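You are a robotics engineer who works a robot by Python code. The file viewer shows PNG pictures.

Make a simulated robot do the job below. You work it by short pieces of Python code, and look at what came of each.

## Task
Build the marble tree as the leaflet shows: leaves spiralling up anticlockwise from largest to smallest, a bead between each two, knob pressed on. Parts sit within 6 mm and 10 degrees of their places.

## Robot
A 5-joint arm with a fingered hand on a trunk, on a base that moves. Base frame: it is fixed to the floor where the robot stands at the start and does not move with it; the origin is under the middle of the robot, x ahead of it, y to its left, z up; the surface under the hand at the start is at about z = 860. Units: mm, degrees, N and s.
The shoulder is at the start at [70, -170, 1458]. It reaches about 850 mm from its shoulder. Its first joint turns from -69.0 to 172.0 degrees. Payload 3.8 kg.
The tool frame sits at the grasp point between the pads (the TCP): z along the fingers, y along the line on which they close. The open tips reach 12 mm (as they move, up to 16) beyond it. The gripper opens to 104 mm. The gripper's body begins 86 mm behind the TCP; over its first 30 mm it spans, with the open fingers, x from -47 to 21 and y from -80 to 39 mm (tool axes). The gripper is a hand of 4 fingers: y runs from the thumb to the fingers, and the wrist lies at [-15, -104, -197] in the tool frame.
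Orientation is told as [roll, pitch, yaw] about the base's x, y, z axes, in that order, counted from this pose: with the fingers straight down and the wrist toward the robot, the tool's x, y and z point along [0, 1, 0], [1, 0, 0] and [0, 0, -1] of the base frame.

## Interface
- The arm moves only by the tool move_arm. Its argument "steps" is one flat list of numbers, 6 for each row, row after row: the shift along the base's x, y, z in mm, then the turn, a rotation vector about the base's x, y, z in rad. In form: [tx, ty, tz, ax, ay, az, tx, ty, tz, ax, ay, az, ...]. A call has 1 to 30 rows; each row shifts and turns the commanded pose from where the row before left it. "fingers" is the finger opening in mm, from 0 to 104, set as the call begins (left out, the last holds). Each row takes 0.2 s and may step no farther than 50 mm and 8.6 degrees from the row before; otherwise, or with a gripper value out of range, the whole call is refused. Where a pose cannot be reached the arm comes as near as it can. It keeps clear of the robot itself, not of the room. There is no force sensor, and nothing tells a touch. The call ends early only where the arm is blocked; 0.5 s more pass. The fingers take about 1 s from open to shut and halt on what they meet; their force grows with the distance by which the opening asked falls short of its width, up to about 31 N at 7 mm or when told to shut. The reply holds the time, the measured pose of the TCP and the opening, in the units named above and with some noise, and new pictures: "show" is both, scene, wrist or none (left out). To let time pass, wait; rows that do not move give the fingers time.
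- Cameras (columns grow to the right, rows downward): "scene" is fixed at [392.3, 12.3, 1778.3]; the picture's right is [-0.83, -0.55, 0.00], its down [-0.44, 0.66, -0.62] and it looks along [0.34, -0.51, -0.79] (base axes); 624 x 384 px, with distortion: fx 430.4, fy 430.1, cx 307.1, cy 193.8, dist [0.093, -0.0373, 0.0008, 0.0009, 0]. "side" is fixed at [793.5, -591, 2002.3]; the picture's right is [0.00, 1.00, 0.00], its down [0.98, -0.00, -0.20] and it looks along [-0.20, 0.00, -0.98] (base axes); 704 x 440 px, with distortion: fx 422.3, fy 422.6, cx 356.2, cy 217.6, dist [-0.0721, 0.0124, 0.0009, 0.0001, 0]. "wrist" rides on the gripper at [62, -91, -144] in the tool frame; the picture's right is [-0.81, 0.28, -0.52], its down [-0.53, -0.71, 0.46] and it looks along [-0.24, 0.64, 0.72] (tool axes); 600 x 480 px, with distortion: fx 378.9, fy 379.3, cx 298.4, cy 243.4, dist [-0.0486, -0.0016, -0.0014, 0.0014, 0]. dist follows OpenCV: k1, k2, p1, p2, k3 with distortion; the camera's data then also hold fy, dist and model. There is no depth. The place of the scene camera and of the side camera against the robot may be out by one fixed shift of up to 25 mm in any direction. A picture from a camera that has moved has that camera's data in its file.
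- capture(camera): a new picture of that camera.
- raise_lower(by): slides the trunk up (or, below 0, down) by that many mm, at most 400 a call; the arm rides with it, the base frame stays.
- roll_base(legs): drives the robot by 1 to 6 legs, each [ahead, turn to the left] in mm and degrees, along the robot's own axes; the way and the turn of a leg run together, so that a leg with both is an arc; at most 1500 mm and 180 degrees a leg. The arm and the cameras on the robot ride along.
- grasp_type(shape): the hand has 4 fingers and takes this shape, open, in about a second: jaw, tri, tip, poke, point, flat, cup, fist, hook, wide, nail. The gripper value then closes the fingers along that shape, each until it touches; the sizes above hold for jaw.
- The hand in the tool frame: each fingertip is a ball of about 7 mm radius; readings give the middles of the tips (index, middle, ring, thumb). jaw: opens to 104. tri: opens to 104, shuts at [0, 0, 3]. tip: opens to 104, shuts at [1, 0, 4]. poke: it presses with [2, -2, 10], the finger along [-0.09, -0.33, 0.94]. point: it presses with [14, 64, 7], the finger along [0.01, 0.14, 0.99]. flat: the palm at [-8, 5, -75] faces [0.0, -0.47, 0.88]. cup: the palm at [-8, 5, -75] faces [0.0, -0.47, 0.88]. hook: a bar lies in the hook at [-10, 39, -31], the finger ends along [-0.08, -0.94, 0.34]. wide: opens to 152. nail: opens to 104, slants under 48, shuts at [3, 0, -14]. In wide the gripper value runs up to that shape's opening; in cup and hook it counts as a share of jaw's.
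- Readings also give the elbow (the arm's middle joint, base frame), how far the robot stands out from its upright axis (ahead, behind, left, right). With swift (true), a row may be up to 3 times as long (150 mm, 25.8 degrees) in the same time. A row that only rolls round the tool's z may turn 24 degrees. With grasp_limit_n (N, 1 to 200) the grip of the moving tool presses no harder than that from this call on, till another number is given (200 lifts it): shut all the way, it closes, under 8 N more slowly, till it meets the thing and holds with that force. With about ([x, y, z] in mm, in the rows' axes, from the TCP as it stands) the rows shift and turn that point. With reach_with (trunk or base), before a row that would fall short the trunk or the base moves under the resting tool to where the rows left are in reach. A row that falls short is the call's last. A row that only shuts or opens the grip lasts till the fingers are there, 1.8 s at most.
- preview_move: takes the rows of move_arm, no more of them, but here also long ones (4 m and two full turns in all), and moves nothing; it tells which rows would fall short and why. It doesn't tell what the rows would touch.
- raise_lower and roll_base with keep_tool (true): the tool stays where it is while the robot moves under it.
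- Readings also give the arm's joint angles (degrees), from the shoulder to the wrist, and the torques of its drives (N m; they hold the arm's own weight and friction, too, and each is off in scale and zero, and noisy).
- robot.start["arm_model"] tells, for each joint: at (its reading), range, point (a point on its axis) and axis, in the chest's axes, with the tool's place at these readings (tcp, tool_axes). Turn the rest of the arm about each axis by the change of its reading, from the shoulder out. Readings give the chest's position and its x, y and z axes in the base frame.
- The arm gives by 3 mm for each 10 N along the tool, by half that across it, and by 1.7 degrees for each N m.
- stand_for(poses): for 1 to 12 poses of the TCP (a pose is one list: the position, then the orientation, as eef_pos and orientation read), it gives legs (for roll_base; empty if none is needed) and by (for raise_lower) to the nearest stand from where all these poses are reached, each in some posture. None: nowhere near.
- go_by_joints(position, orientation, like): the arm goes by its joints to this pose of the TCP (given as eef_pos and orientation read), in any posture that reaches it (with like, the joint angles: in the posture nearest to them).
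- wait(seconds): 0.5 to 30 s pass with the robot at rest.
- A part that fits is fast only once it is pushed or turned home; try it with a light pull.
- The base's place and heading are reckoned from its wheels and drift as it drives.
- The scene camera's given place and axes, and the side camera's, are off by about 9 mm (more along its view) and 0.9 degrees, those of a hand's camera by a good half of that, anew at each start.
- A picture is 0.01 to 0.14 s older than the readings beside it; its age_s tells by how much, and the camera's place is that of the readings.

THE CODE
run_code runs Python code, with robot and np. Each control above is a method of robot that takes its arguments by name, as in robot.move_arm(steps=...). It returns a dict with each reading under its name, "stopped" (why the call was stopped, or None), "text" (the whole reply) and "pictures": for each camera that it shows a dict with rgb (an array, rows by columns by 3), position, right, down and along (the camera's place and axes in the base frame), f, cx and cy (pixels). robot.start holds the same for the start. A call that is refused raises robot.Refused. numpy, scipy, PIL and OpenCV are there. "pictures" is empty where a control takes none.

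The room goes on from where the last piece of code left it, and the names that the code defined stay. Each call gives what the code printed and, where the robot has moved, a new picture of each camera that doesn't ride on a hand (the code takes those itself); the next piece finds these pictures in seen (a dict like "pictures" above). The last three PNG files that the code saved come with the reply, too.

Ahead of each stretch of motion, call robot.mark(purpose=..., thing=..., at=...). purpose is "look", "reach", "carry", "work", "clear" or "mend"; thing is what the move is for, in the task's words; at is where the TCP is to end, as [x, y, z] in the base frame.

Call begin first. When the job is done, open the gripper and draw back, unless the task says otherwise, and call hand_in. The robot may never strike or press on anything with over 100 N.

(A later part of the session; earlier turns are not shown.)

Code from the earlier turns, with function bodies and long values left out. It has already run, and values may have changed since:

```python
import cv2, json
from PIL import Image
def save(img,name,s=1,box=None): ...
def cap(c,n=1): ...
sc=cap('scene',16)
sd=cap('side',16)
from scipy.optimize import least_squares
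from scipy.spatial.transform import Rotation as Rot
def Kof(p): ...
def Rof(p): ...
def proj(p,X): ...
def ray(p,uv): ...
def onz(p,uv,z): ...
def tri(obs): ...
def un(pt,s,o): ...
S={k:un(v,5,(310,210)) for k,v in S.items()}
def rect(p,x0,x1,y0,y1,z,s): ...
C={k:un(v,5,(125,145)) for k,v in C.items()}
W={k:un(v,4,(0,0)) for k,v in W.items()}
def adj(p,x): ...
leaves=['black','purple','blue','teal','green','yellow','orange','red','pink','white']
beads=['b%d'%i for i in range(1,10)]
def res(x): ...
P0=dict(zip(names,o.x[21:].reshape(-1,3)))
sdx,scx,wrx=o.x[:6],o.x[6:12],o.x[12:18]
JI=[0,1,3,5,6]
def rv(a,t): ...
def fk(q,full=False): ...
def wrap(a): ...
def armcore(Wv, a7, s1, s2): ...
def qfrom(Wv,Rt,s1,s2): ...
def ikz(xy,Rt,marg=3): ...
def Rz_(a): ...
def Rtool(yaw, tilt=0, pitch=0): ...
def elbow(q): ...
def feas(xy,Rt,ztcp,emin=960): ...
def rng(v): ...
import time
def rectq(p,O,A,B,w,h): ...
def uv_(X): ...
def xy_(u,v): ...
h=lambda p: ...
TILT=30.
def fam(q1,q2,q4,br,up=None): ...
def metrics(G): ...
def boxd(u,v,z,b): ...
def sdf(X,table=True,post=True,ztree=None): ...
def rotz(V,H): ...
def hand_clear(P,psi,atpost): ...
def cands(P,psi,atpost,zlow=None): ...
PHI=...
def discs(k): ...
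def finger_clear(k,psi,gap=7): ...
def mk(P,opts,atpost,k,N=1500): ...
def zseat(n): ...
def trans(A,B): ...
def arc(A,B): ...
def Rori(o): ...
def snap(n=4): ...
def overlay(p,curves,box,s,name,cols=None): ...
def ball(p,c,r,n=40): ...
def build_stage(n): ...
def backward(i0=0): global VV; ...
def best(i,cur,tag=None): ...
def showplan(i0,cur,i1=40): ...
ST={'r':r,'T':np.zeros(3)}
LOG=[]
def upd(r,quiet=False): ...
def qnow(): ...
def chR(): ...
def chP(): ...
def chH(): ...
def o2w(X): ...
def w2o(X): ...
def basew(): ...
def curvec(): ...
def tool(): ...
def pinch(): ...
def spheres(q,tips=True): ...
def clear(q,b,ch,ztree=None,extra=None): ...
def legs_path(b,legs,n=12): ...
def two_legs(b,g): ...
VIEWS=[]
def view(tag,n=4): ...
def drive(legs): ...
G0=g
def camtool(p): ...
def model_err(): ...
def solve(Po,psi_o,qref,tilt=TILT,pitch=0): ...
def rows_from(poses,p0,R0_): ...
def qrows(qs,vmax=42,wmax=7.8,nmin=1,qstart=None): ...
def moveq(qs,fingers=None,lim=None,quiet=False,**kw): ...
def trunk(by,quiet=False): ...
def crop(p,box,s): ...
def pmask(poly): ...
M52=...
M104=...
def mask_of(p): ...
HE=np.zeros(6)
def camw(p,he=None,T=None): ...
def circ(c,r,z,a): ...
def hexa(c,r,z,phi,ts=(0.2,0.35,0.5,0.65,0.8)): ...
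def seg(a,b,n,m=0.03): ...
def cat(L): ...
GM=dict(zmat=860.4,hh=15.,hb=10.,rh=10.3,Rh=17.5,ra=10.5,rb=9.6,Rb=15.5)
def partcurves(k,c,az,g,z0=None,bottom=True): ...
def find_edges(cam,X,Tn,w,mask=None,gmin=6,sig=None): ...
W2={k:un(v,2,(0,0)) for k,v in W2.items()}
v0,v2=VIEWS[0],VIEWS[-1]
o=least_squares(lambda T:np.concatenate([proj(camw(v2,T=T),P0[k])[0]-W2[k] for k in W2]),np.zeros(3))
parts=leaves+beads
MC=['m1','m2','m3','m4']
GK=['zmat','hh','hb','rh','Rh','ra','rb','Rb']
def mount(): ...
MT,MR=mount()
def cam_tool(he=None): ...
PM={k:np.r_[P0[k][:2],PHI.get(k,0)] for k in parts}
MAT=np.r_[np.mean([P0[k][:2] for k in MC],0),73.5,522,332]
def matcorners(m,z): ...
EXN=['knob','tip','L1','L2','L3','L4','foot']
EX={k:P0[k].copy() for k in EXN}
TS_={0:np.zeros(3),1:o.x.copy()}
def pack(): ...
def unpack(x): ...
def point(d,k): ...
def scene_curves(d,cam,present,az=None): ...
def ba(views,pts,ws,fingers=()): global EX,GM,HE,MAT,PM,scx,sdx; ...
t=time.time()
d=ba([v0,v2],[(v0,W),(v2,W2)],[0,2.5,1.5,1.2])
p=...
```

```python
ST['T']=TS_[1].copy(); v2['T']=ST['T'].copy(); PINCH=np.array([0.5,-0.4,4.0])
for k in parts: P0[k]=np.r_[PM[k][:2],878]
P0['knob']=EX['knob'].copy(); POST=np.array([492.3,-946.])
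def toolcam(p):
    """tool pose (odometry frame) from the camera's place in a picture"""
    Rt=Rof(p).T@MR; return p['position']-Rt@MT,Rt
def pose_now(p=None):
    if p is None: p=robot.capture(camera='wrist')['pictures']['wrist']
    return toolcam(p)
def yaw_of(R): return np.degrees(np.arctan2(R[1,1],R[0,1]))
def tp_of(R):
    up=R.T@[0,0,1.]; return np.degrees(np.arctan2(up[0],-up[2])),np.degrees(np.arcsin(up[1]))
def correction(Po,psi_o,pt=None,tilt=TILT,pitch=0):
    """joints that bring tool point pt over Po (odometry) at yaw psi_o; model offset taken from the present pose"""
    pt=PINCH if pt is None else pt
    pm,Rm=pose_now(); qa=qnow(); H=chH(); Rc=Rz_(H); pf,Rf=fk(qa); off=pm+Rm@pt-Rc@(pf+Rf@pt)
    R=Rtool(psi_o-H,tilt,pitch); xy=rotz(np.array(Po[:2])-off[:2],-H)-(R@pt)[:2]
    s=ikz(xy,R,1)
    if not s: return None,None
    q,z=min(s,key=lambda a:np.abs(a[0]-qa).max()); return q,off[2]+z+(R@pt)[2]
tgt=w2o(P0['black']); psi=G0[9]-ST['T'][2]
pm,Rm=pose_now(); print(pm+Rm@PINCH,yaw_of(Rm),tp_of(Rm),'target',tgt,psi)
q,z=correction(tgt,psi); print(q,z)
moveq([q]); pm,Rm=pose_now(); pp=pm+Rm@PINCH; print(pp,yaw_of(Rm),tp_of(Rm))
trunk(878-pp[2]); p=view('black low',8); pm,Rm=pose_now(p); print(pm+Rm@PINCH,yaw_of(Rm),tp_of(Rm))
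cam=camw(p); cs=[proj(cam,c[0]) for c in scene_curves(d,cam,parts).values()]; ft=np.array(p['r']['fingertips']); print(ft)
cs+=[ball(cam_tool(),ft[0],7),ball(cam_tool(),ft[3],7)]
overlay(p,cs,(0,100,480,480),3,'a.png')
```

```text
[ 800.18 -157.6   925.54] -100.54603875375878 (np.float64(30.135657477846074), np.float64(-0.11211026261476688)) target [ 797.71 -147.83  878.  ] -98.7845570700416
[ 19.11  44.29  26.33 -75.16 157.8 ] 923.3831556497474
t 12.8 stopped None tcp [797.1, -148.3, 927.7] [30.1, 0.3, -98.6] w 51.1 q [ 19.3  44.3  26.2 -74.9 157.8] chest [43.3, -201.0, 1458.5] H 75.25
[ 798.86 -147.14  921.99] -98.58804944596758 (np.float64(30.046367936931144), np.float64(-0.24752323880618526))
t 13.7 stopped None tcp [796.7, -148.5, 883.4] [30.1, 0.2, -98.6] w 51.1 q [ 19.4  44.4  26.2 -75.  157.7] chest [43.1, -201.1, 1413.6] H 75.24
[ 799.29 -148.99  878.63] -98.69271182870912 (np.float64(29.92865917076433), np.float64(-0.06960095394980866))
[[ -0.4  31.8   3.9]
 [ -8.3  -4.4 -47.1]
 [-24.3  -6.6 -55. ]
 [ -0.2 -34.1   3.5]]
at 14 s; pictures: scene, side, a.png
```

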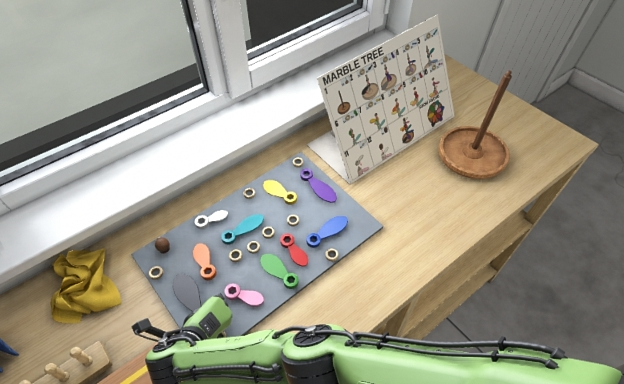

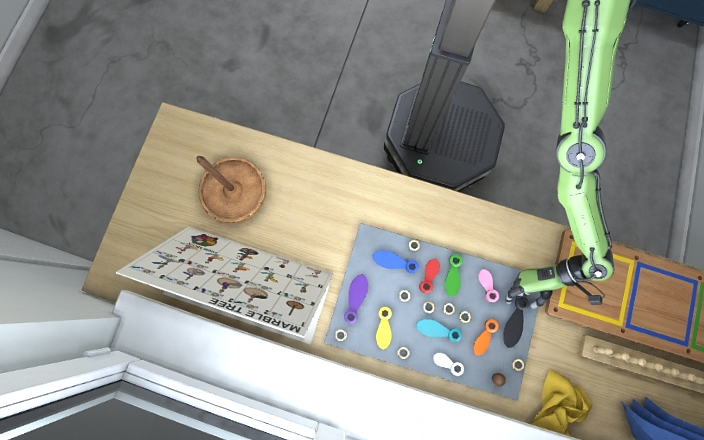

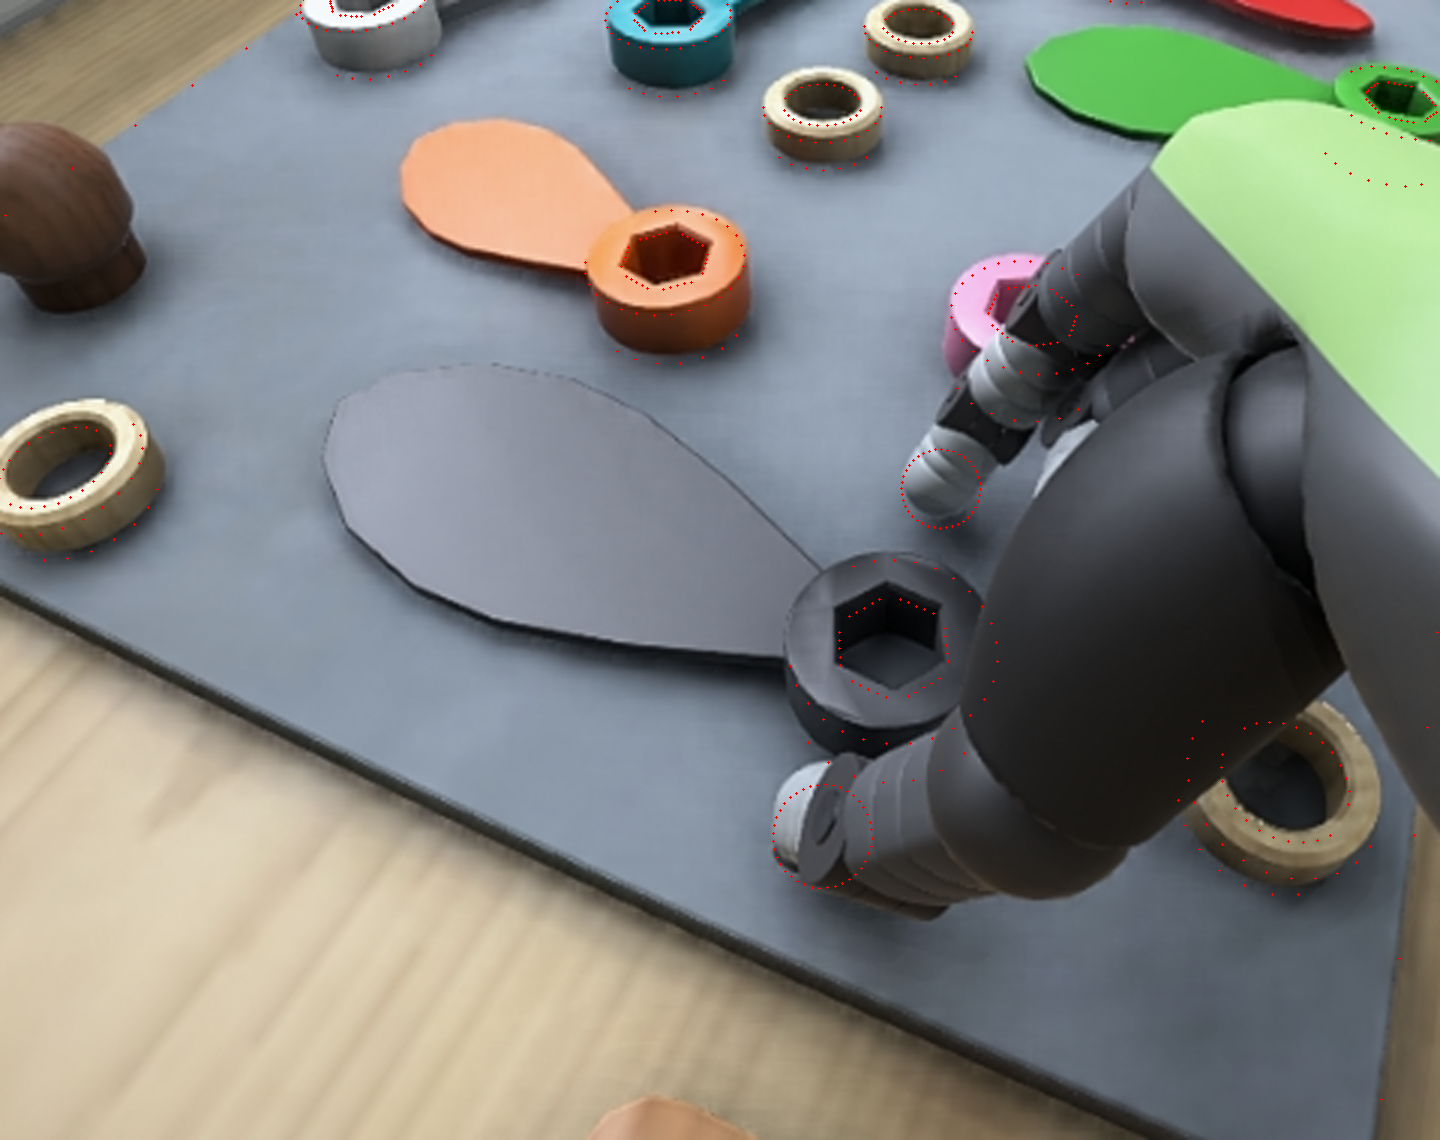

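```python
present=list(parts)
def model(): return dict(pm=PM,g=GM,mat=MAT)
def tweak(cam,x,piv):
    R=Rot.from_rotvec(np.radians(x[3:6])).as_matrix(); q=dict(cam); q['position']=piv+R@(cam['position']-piv)+x[:3]
    q['right'],q['down'],q['along']=Rof(cam)@R.T; return q
def inview(cam,X,mask):
    uv=proj(cam,X); cc=(X-cam['position'])@Rof(cam).T
    ok=(cc[:,2]>30)&(np.hypot(cc[:,0],cc[:,1])<1.2*cc[:,2])&(uv[:,0]>5)&(uv[:,0]<594)&(uv[:,1]>5)&(uv[:,1]<474)
    return ok&~mask[np.clip(uv[:,1],0,479).astype(int),np.clip(uv[:,0],0,599).astype(int)]
def gradimg(img,s):
    g=cv2.GaussianBlur(img.astype(np.float32),(0,0),0.8); gx=cv2.Sobel(g,cv2.CV_32F,1,0)/8; gy=cv2.Sobel(g,cv2.CV_32F,0,1)/8
    return cv2.GaussianBlur(np.minimum(np.sqrt((gx**2+gy**2).sum(2)),25),(0,0),s)
def coarse(cam,X,mask,piv,R=24,A=3.,step=2.5):
    ok=inview(cam,X,mask); X=X[ok]; 
    if len(X)>500: X=X[::len(X)//500+1]
    Gi=gradimg(cam['rgb'],1.5); Gi[mask]=Gi[~mask].mean(); best_=[]
    sh=np.array([[a,b,0] for a in np.arange(-R,R+.1,step) for b in np.arange(-R,R+.1,step)])
    for a in np.arange(-A,A+.01,0.5):
        Y=rotz(X[None]-sh[:,None]-piv,-a)+piv; uv=proj(cam,Y.reshape(-1,3)).astype(np.float32).reshape(len(sh),-1,2)
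        s=cv2.remap(Gi,uv[...,0],uv[...,1],cv2.INTER_LINEAR,borderValue=3.).mean(1); j=s.argmax(); best_.append((s[j],*sh[j],0,0,a))
    b=max(best_); return np.array(b[1:]),b[0]
def tool_from_cam(cam):
    ct=cam_tool(); Rt=Rof(cam).T@Rof(ct); return cam['position']-Rt@ct['position'],Rt
def cam_from_tool(p,pt,Rt):
    ct=cam_tool(); q=dict(p); q['position']=pt+Rt@ct['position']; q['right'],q['down'],q['along']=Rof(ct)@Rt.T; return q
def read_tool(p):
    """mean of the three readings, odometry frame"""
    r=p['r']; a,Ra=toolcam(p); b,Rb=np.array(r['eef_pos']),Rori(r['orientation']); CR=np.array(r['chest axes']).T
    c,Rc=fk(np.array(r['joint angles'])[JI]); H=np.degrees(np.arctan2(CR[1,0]-CR[0,1],CR[0,0]+CR[1,1])); c=np.array(r['chest position'])+Rz_(H)@c; Rc=Rz_(H)@Rc
    u,s,vt=np.linalg.svd(Ra+Rb+Rc); return 0.35*a+0.45*b+0.2*c,u@vt
def prior_cam(p):
    pt,Rt=read_tool(p); return cam_from_tool(p,o2w(pt),Rz_(ST['T'][2])@Rt)
def setT(p,pw,Rw):
    pt,Rt=read_tool(p); dH=np.degrees(Rot.from_matrix(Rw@Rt.T).as_rotvec()[2]); ST['T']=np.r_[pw[:2]-rotz(pt[:2],dH),dH]; p['T']=ST['T'].copy(); p['dz']=pw[2]-pt[2]
def localize(p,free=None,search=True,name='a.png',box=(0,0,600,480),s=2):
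    cam0=prior_cam(p); piv=tool_from_cam(cam0)[0]; mask=mask_of(p); pres=list(present); p['present']=pres
    az={k:np.degrees(np.arctan2(*(cam0['position'][:2]-PM[k][:2])[::-1])) for k in pres}
    def curves(x):
        m=model(); m['pm']=dict(PM)
        if free: m['pm'][free]=PM[free]+x[6:9]
        return cat(list(scene_curves(m,cam0,pres,az).values()))
    x=np.zeros(9)
    if search: x[:6],sc_=coarse(cam0,curves(x)[0],mask,piv)
    for w in (5,3,2,1.3):
        X,Tn=curves(x); e,n,ok=find_edges(tweak(cam0,x,piv),X,Tn,w,mask)
        f=lambda x:np.r_[(((proj(tweak(cam0,x,piv),curves(x)[0])-e)*n).sum(1)/0.7)[ok],x/[20,20,1,0.15,0.15,2,2,2,3]]
        o=least_squares(f,x,loss='cauchy' if w<4 else 'soft_l1',max_nfev=15); x=o.x
    cam=tweak(cam0,x,piv); pw,Rw=tool_from_cam(cam); setT(p,pw,Rw); p['cam']=cam; p['toolw']=(pw,Rw)
    X,_=curves(x)
    if free: PM[free]=PM[free]+x[6:9]
    print('loc',x,'n',ok.sum(),'med',round(np.median(np.abs(o.fun[:-9]))*0.7,2),'T',ST['T'],'pinch',pw+Rw@PINCH,'yaw %.1f tilt %.1f pitch %.1f'%(yaw_of(Rw),*tp_of(Rw)))
    if name: overlay(p,[proj(cam,X[inview(cam,X,np.zeros_like(mask))])],box,s,name)
    return pw,Rw
PM['black'][2]=-19
pw,Rw=localize(p,'black',box=(0,100,480,480),s=3); print(PM['black'])
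_=localize(v2,name=None); _=localize(p,name=None)
Image.fromarray(crop(p,(240,220,360,410),6)).save('b.png')
```

```text
loc [-0.39  1.44 -1.14  0.02  0.07  0.07  0.82 -0.33 -0.87] n 860 med 0.25 T [ 6.8   7.99 -1.75] pinch [ 801.29 -164.92  878.57] yaw -100.4 tilt 30.0 pitch -0.2
[ 800.84 -165.9   -19.87]
loc [ 0.51 -0.84  0.11  0.03 -0.02  0.02  0.    0.    0.  ] n 877 med 0.19 T [ 7.24  6.84 -1.73] pinch [ 802.23 -175.44  925.48] yaw -102.4 tilt 30.1 pitch -0.1
loc [-0.51  0.84 -1.14  0.02  0.07 -0.02  0.    0.    0.  ] n 860 med 0.25 T [ 6.8   8.   -1.75] pinch [ 801.29 -164.92  878.57] yaw -100.4 tilt 30.0 pitch -0.2
at 14 s; pictures: a.png, b.png
```

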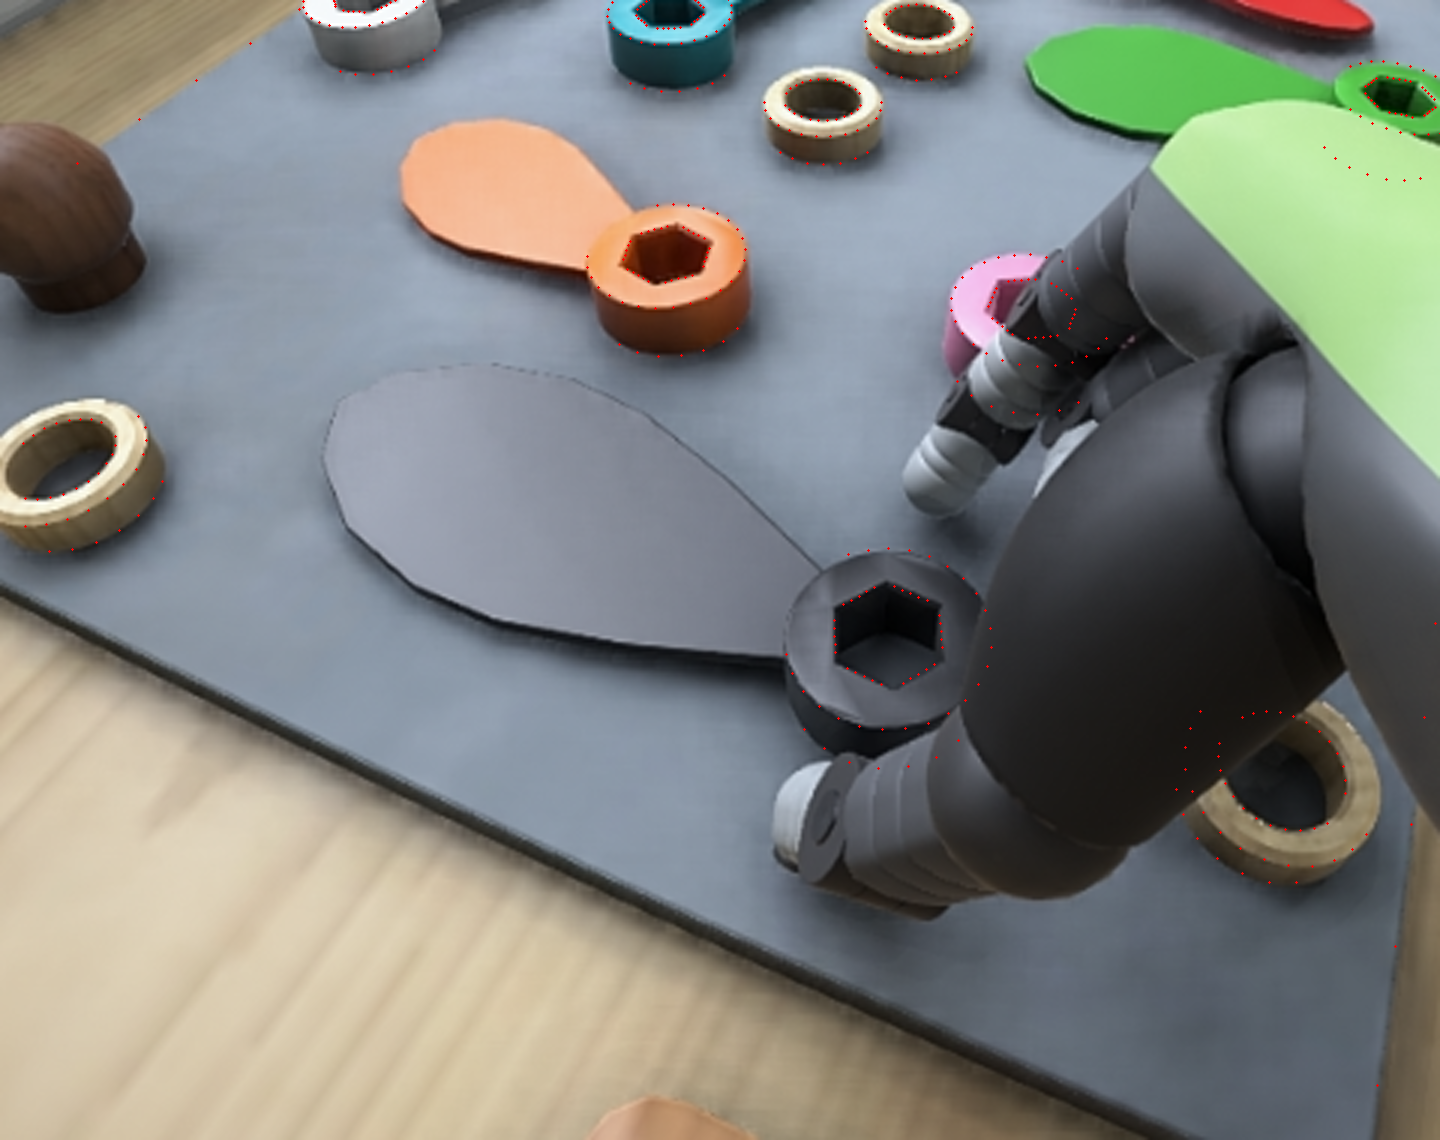

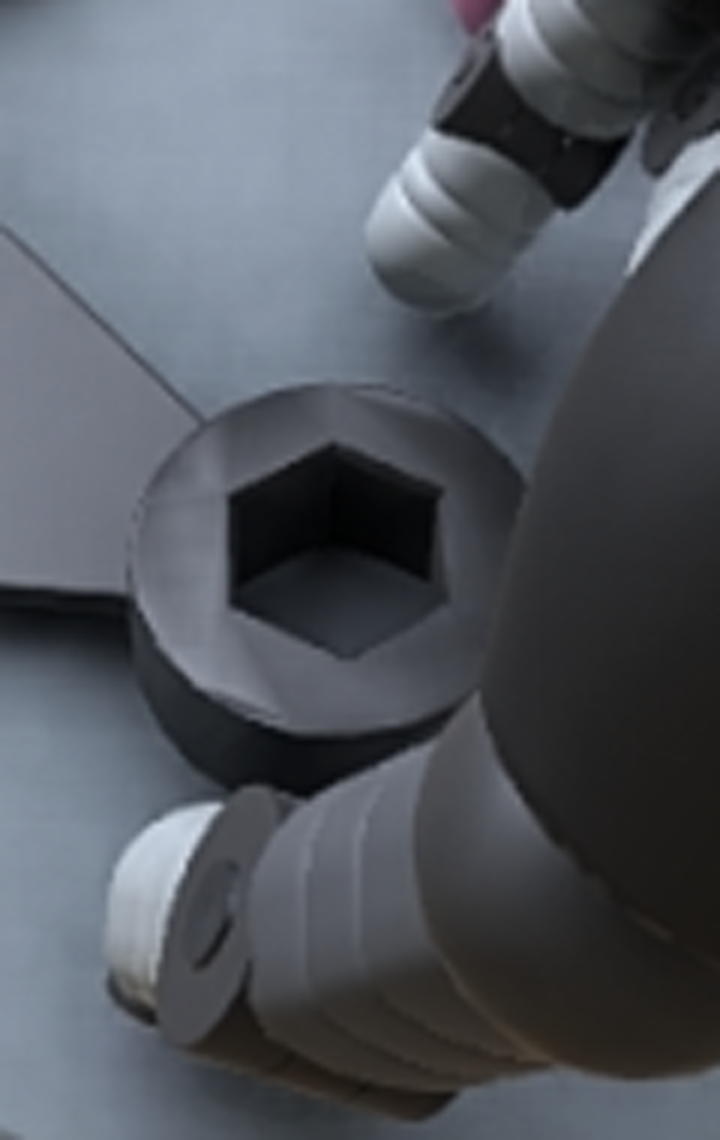

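```python
def grip(w,lim=None,n=1):
    a=dict(steps=[0.]*6*n,fingers=float(w))
    if lim: a['grasp_limit_n']=lim
    r=upd(robot.move_arm(**a)); print('tips',r['fingertips'][0],r['fingertips'][3],'tq',r['joint torques']); return r
print(ST['r']['joint torques'])
r=trunk(-6); print(r['joint torques'],r['fingertips'])
pa_=view('black down',6); localize(pa_,'black',search=False,name=None)
r=grip(0,15)
p=view('black grip',8); Image.fromarray(np.hstack([crop(pa_,(230,230,370,410),5),crop(p,(230,230,370,410),5)])).save('a.png')
```

```text
[6.92, 14.42, 1.07, 3.92, 0.23, -0.22, 0.23]
t 14.5 stopped None tcp [797.1, -147.7, 880.9] [29.8, 0.3, -98.7] w 51.2 q [ 19.7  44.4  25.8 -74.8 157.5] chest [41.2, -201.2, 1409.6] H 75.24
[6.65, 10.27, 1.09, 2.55, 0.22, 0.4, 0.01] [[1.3, 33.3, 4.2], [-8.3, -4.4, -47.1], [-24.3, -6.6, -55.0], [0.8, -33.3, 3.1]]
loc [-0.66 -0.68 -0.76 -0.11 -0.02 -0.03  0.04  0.08 -0.32] n 854 med 0.27 T [ 6.22  7.67 -1.78] pinch [ 800.07 -164.63  876.87] yaw -100.5 tilt 29.9 pitch -0.1
t 16.7 stopped None tcp [797.1, -147.9, 882.1] [30.1, 0.0, -98.9] w 47.3 q [ 19.6  44.6  26.5 -75.7 157.4] chest [41.4, -202.3, 1406.5] H 75.24
tips [-0.4, 32.0, 3.7] [1.2, -29.8, 3.1] tq [5.27, 9.36, 1.03, 2.6, 0.23, 0.51, 0.06]
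at 17 s; pictures: scene, side, a.png
```

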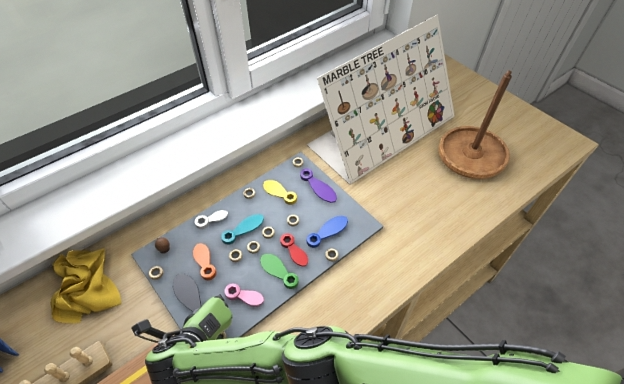

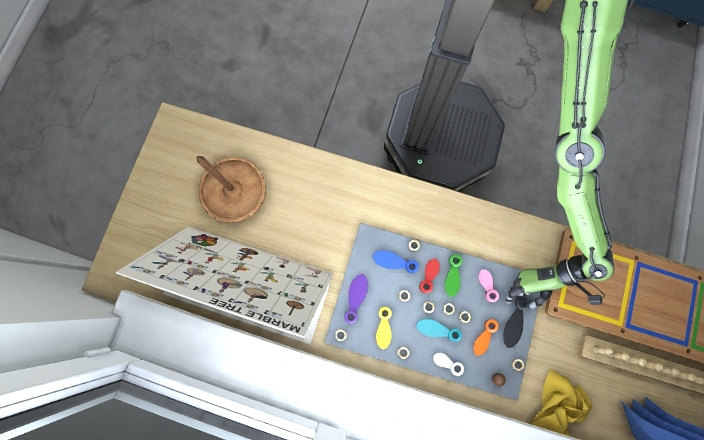

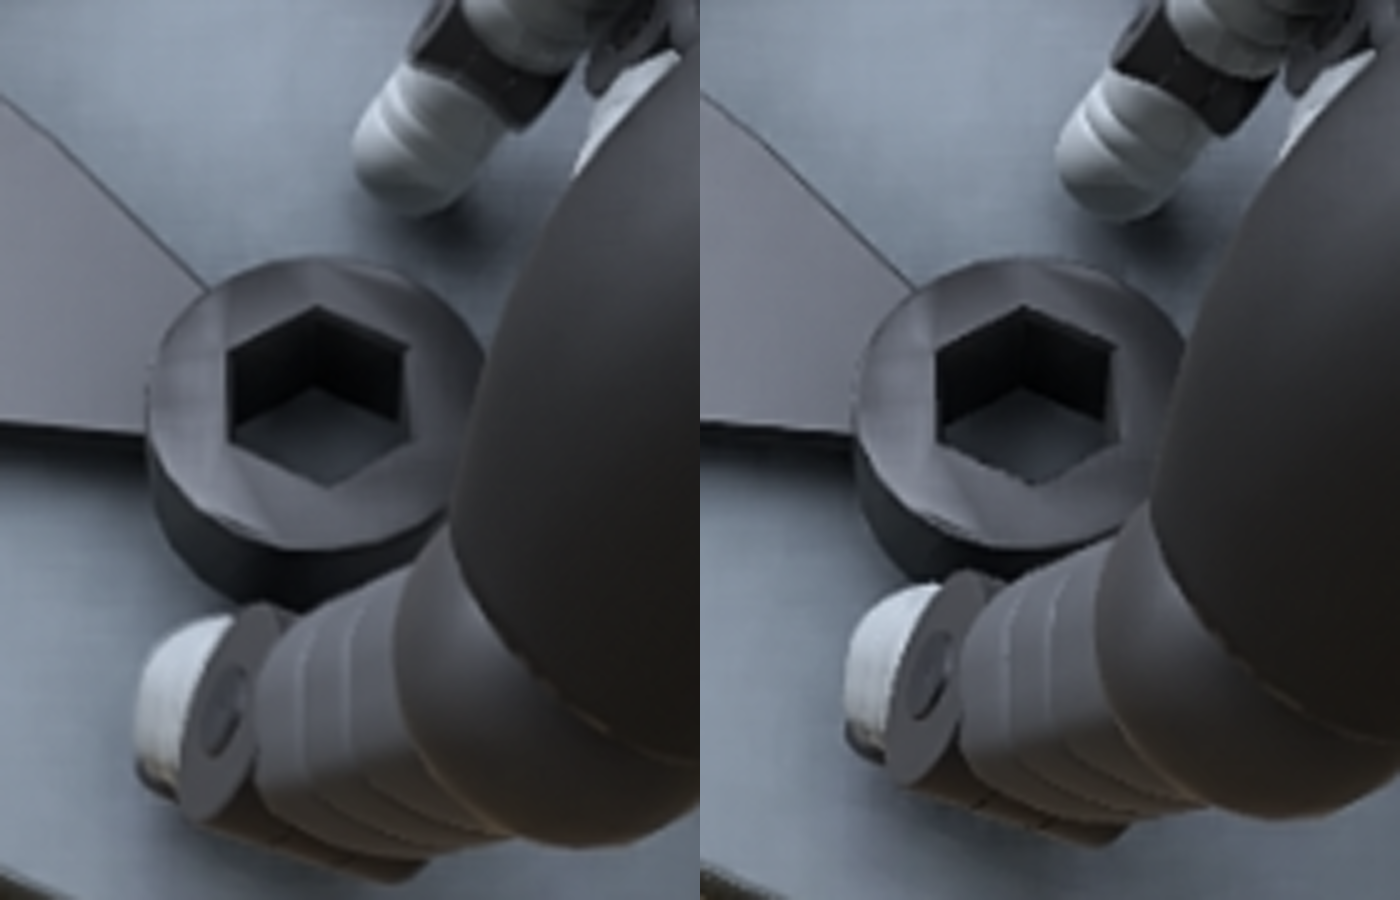

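```python
localize(p,'black',search=False,name=None)
def jac_t(q,Xt):
    pf,Rf,pts,ax=fk(q,True); X=pf+Rf@np.array(Xt,float); return np.array([np.cross(a,X-c) for a,c in zip(ax,pts)])/1000
q=qnow()
for nm,X in [('index',(0,33,10)),('thumb',(0,-33,10)),('ring',(-30,15,-25)),('thumbIP',(-9,-42,-8))]:
    print(nm,-jac_t(q,X)@[0,0,7.5])
for L in LOG[-5:]: print(np.array(L['joint torques'])[JI],np.array(L['joint angles'])[JI],L['chest position'],L['eef_pos'])
sc1=cap('scene',10); sd1=cap('side',10)
save(sc1['rgb'],'a.png',10,(150,275,270,365)); save(sd1['rgb'],'b.png',10,(485,260,585,335))
g_=np.clip((p['rgb']/255)**0.6*300,0,255); save(g_,'c.png',6,(240,170,460,420))
```

```text
loc [ 0.46  0.23 -0.63 -0.01  0.02  0.1  -0.04 -0.1  -0.1 ] n 867 med 0.26 T [ 6.39  6.57 -1.68] pinch [ 800.77 -164.31  877.23] yaw -100.5 tilt 30.0 pitch 0.0
index [-1.07 -3.93 -0.74  0.44 -0.11]
thumb [-1.56 -3.88 -1.08  0.1  -0.31]
ring [-1.17 -3.61 -0.73  0.44  0.03]
thumbIP [-1.61 -3.76 -1.08  0.09 -0.26]
[ 7.44 13.7   3.67 -0.22  0.14] [ 20.6  44.8  23.1 -74.2 158.1] [43.4, -200.9, 1458.5] [797.2, -158.3, 928.2]
[ 6.67 13.59  3.77 -0.23  0.15] [ 19.3  44.3  26.2 -74.9 157.8] [43.3, -201.0, 1458.5] [797.1, -148.3, 927.7]
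[ 6.92 14.42  3.92 -0.22  0.23] [ 19.4  44.4  26.2 -75.  157.7] [43.1, -201.1, 1413.6] [796.7, -148.5, 883.4]
[ 6.65 10.27  2.55  0.4   0.01] [ 19.7  44.4  25.8 -74.8 157.5] [41.2, -201.2, 1409.6] [797.1, -147.7, 880.9]
[5.27 9.36 2.6  0.51 0.06] [ 19.6  44.6  26.5 -75.7 157.4] [41.4, -202.3, 1406.5] [797.1, -147.9, 882.1]
at 17 s; pictures: a.png, b.png, c.png
```

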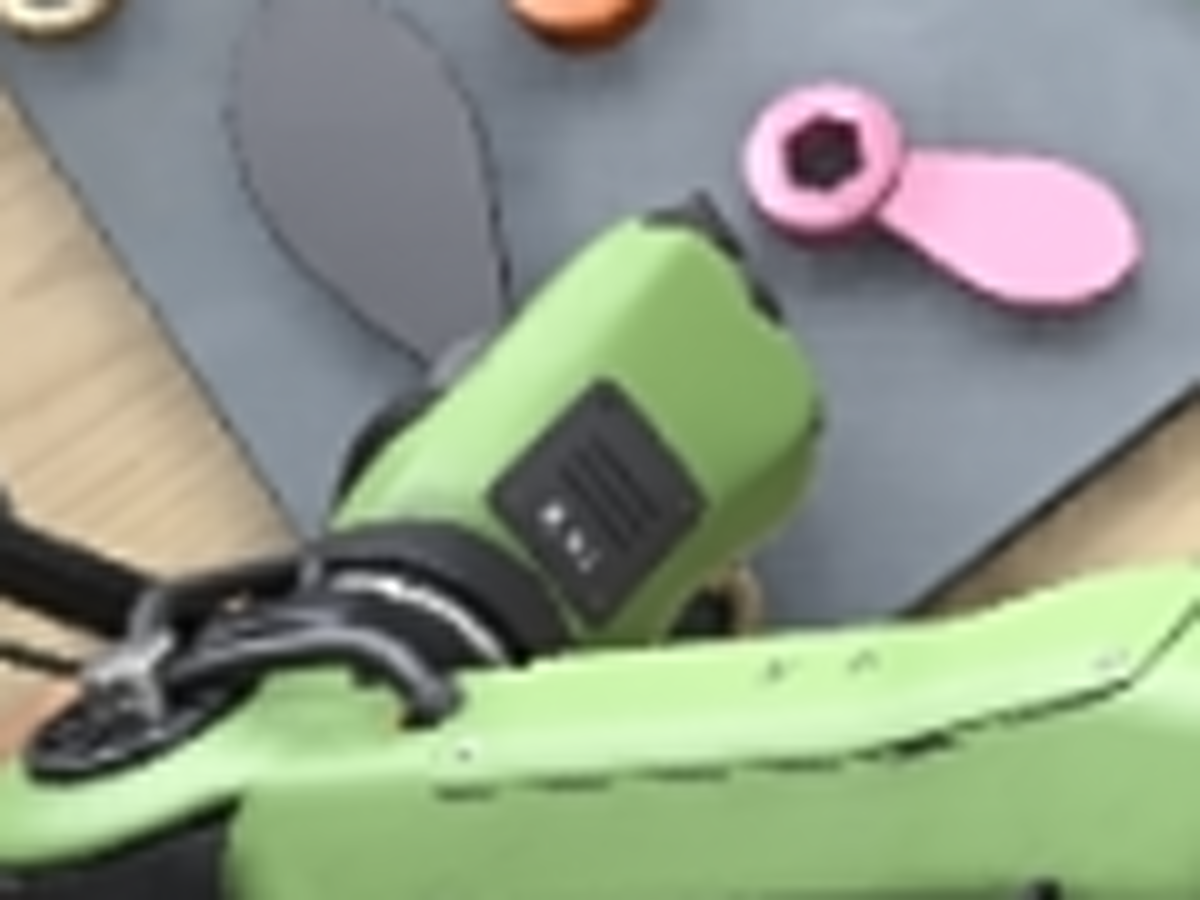

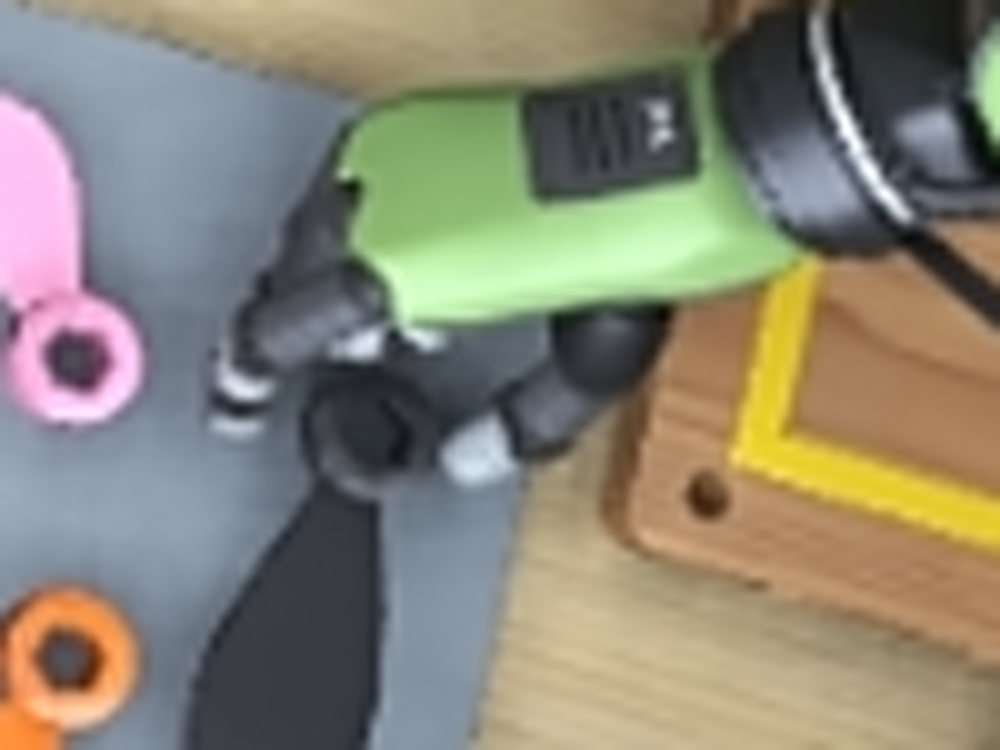

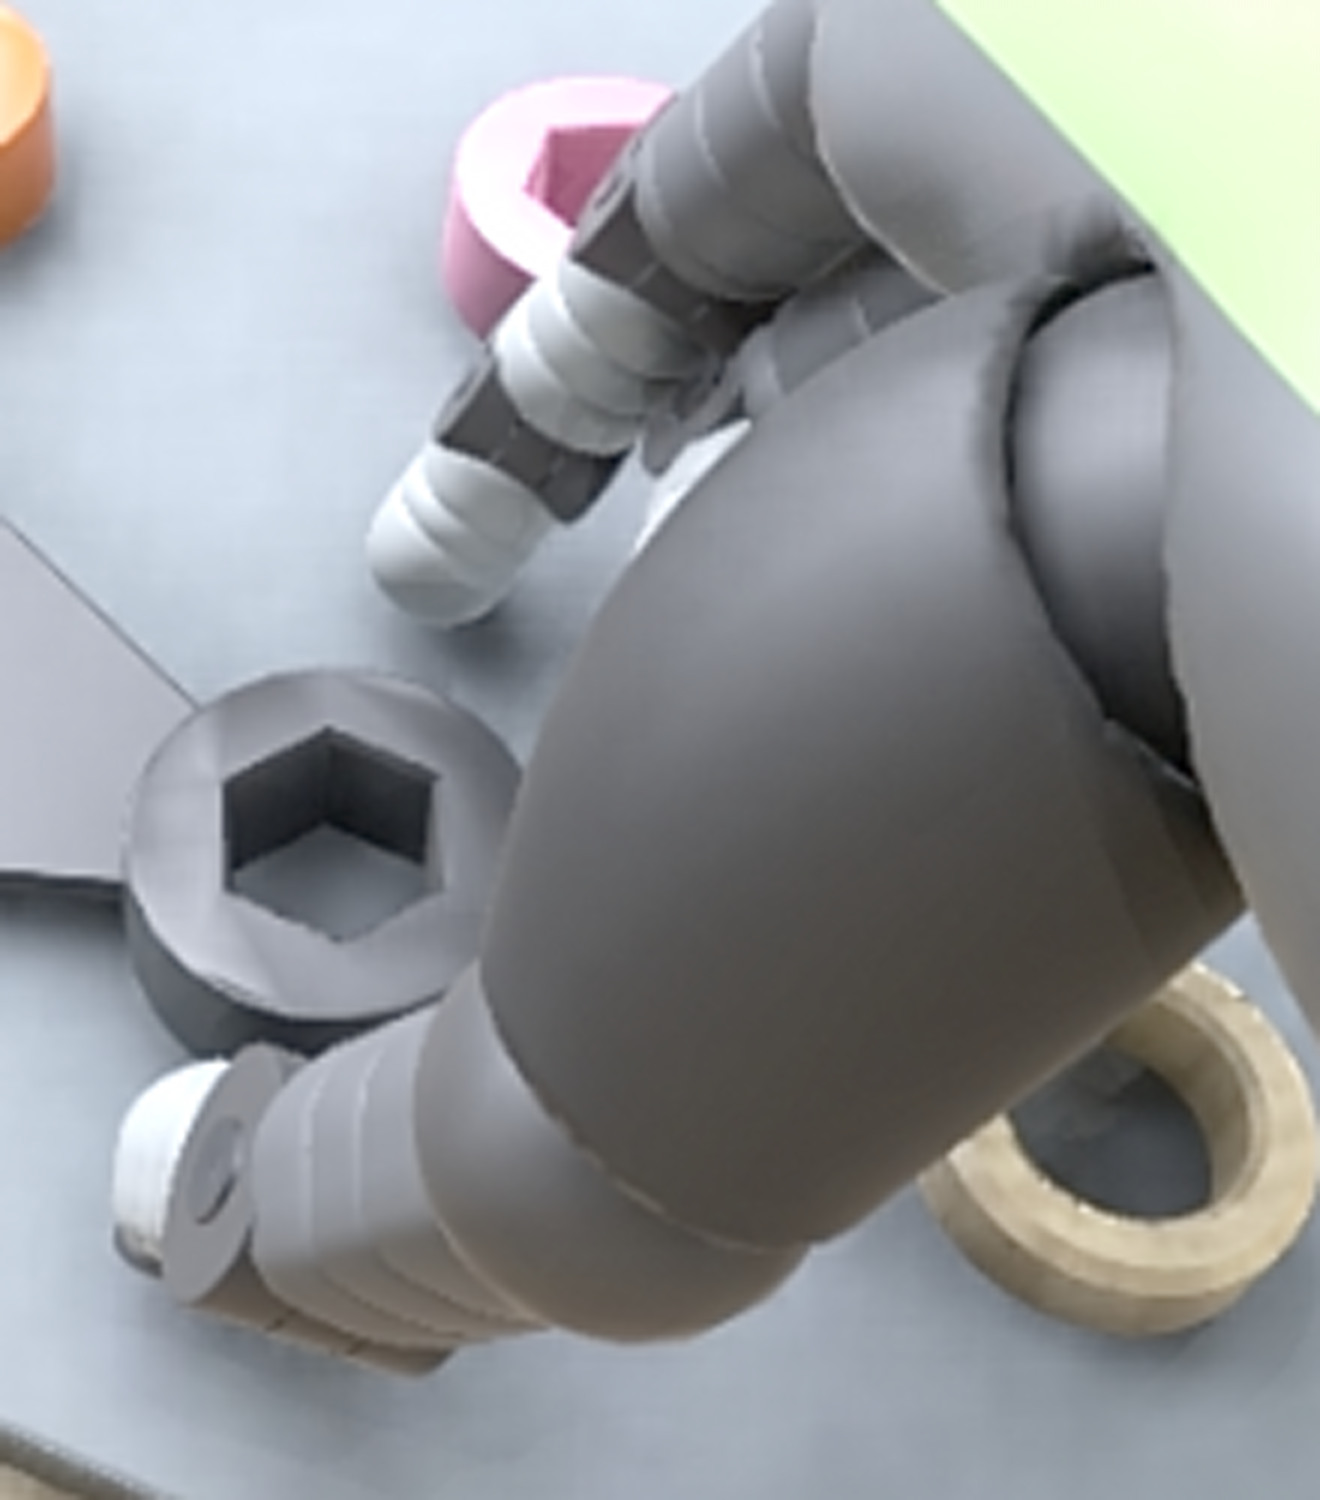

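```python
for dz in (2,4,6,10,20,30):
    print(dz,robot.preview_move(steps=[0,0,dz,0,0,0])['text'][:400])
print(robot.preview_move(steps=[0,0,0,0,0,0])['text'])
pm,Rm=tool(); print(pm+np.array(ST['r']['fingertips'])@Rm.T)
```

```text
2 every row is in reach
fingertips at the last pose, as now bent (base frame): [[794.0, -180.0, 876.0], [766.0, -140.0, 916.0], [749.0, -134.0, 915.0], [804.0, -119.0, 877.0]]
4 every row is in reach
fingertips at the last pose, as now bent (base frame): [[794.0, -180.0, 878.0], [766.0, -140.0, 918.0], [749.0, -134.0, 917.0], [804.0, -119.0, 879.0]]
6 every row is in reach
fingertips at the last pose, as now bent (base frame): [[794.0, -180.0, 880.0], [766.0, -140.0, 920.0], [749.0, -134.0, 919.0], [804.0, -119.0, 881.0]]
10 would fall short: row 1 (row 1: the arm is stretched; short by 7.0 mm and 0.0 degrees; no clear posture reaches the last pose from here; with reach_with the robot looks for a place from which the rows are in reach)
fingertips at the last pose, as now bent (base frame): [[794.0, -180.0, 884.0], [766.0, -140.0, 924.0], [749.0, -134.0, 923.0], [804.0, -119.0, 885.0]]
20 would fall short: row 1 (row 1: the arm is stretched; short by 17.0 mm and 0.0 degrees; no clear posture reaches the last pose from here; it does with the tool turned by [15.0, -24.0, 11.0] degrees about the base axes; with reach_with the robot looks for a place from which the rows are in reach)
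fingertips at the last pose, as now bent (base frame): [[794.0, -180.0, 894.0], [766.0, -140.0, 934.0],
30 would fall short: row 1 (row 1: the arm is stretched; short by 27.0 mm and 0.0 degrees; no clear posture reaches the last pose from here; with reach_with the robot looks for a place from which the rows are in reach)
fingertips at the last pose, as now bent (base frame): [[794.0, -180.0, 904.0], [766.0, -140.0, 944.0], [749.0, -134.0, 943.0], [804.0, -119.0, 905.0]]
every row is in reach
fingertips at the last pose, as now bent (base frame): [[794.0, -180.0, 874.0], [766.0, -140.0, 914.0], [749.0, -134.0, 913.0], [804.0, -119.0, 875.0]]
[[ 793.64 -179.75  878.7 ]
 [ 767.35 -138.79  918.69]
 [ 750.1  -133.86  917.5 ]
 [ 804.27 -118.86  880.02]]
at 17 s; pictures: scene, side
```

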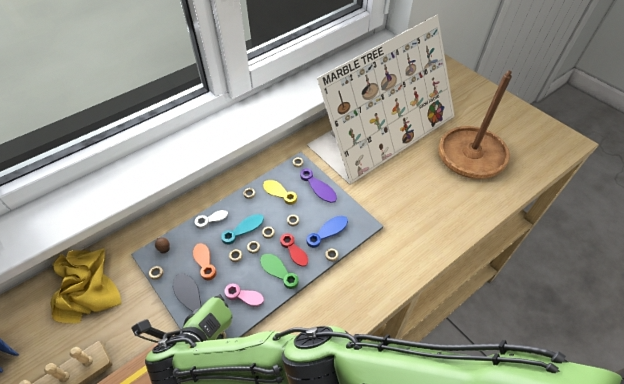

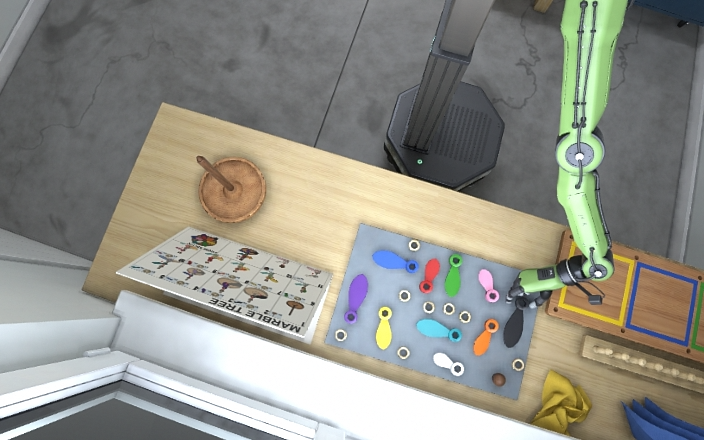

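```python
st_=[0.6,3.8,5.5,0,0,0]+[0]*6*4
pv=robot.preview_move(steps=st_)['text']; print(pv)
if pv.startswith('every'):
    r=upd(robot.move_arm(steps=st_,fingers=0,grasp_limit_n=15))
else:
    r=trunk(5.5)
print(r['fingertips'],r['joint torques'])
p=view('black grip2',8); localize(p,'black',search=False,name=None)
g_=np.clip((p['rgb']/255)**0.6*300,0,255); save(g_,'c.png',6,(200,200,400,420))
sd1=cap('side',10); save(sd1['rgb'],'b.png',10,(485,260,585,335))
```

```text
every row is in reach
fingertips at the last pose, as now bent (base frame): [[794.0, -176.0, 879.0], [767.0, -136.0, 919.0], [750.0, -130.0, 918.0], [804.0, -115.0, 881.0]]
t 18.3 stopped None tcp [799.2, -144.1, 881.6] [29.8, -0.1, -98.9] w 28.4 q [ 19.6  44.6  27.2 -76.5 157.2] chest [42.6, -201.5, 1407.0] H 75.24
[[0.3, 21.0, 3.1], [-8.5, -4.0, -53.6], [-24.8, -7.2, -62.5], [-0.5, -22.9, 3.1]] [7.23, 13.24, 0.94, 3.62, 0.23, -0.15, 0.2]
loc [-0.66  0.02 -0.64 -0.03  0.01 -0.01 -0.59 -0.02  0.01] n 868 med 0.25 T [ 5.76  6.72 -1.69] pinch [ 801.83 -161.31  877.83] yaw -100.5 tilt 29.8 pitch 0.1
at 18 s; pictures: scene, side, c.png, b.png
```

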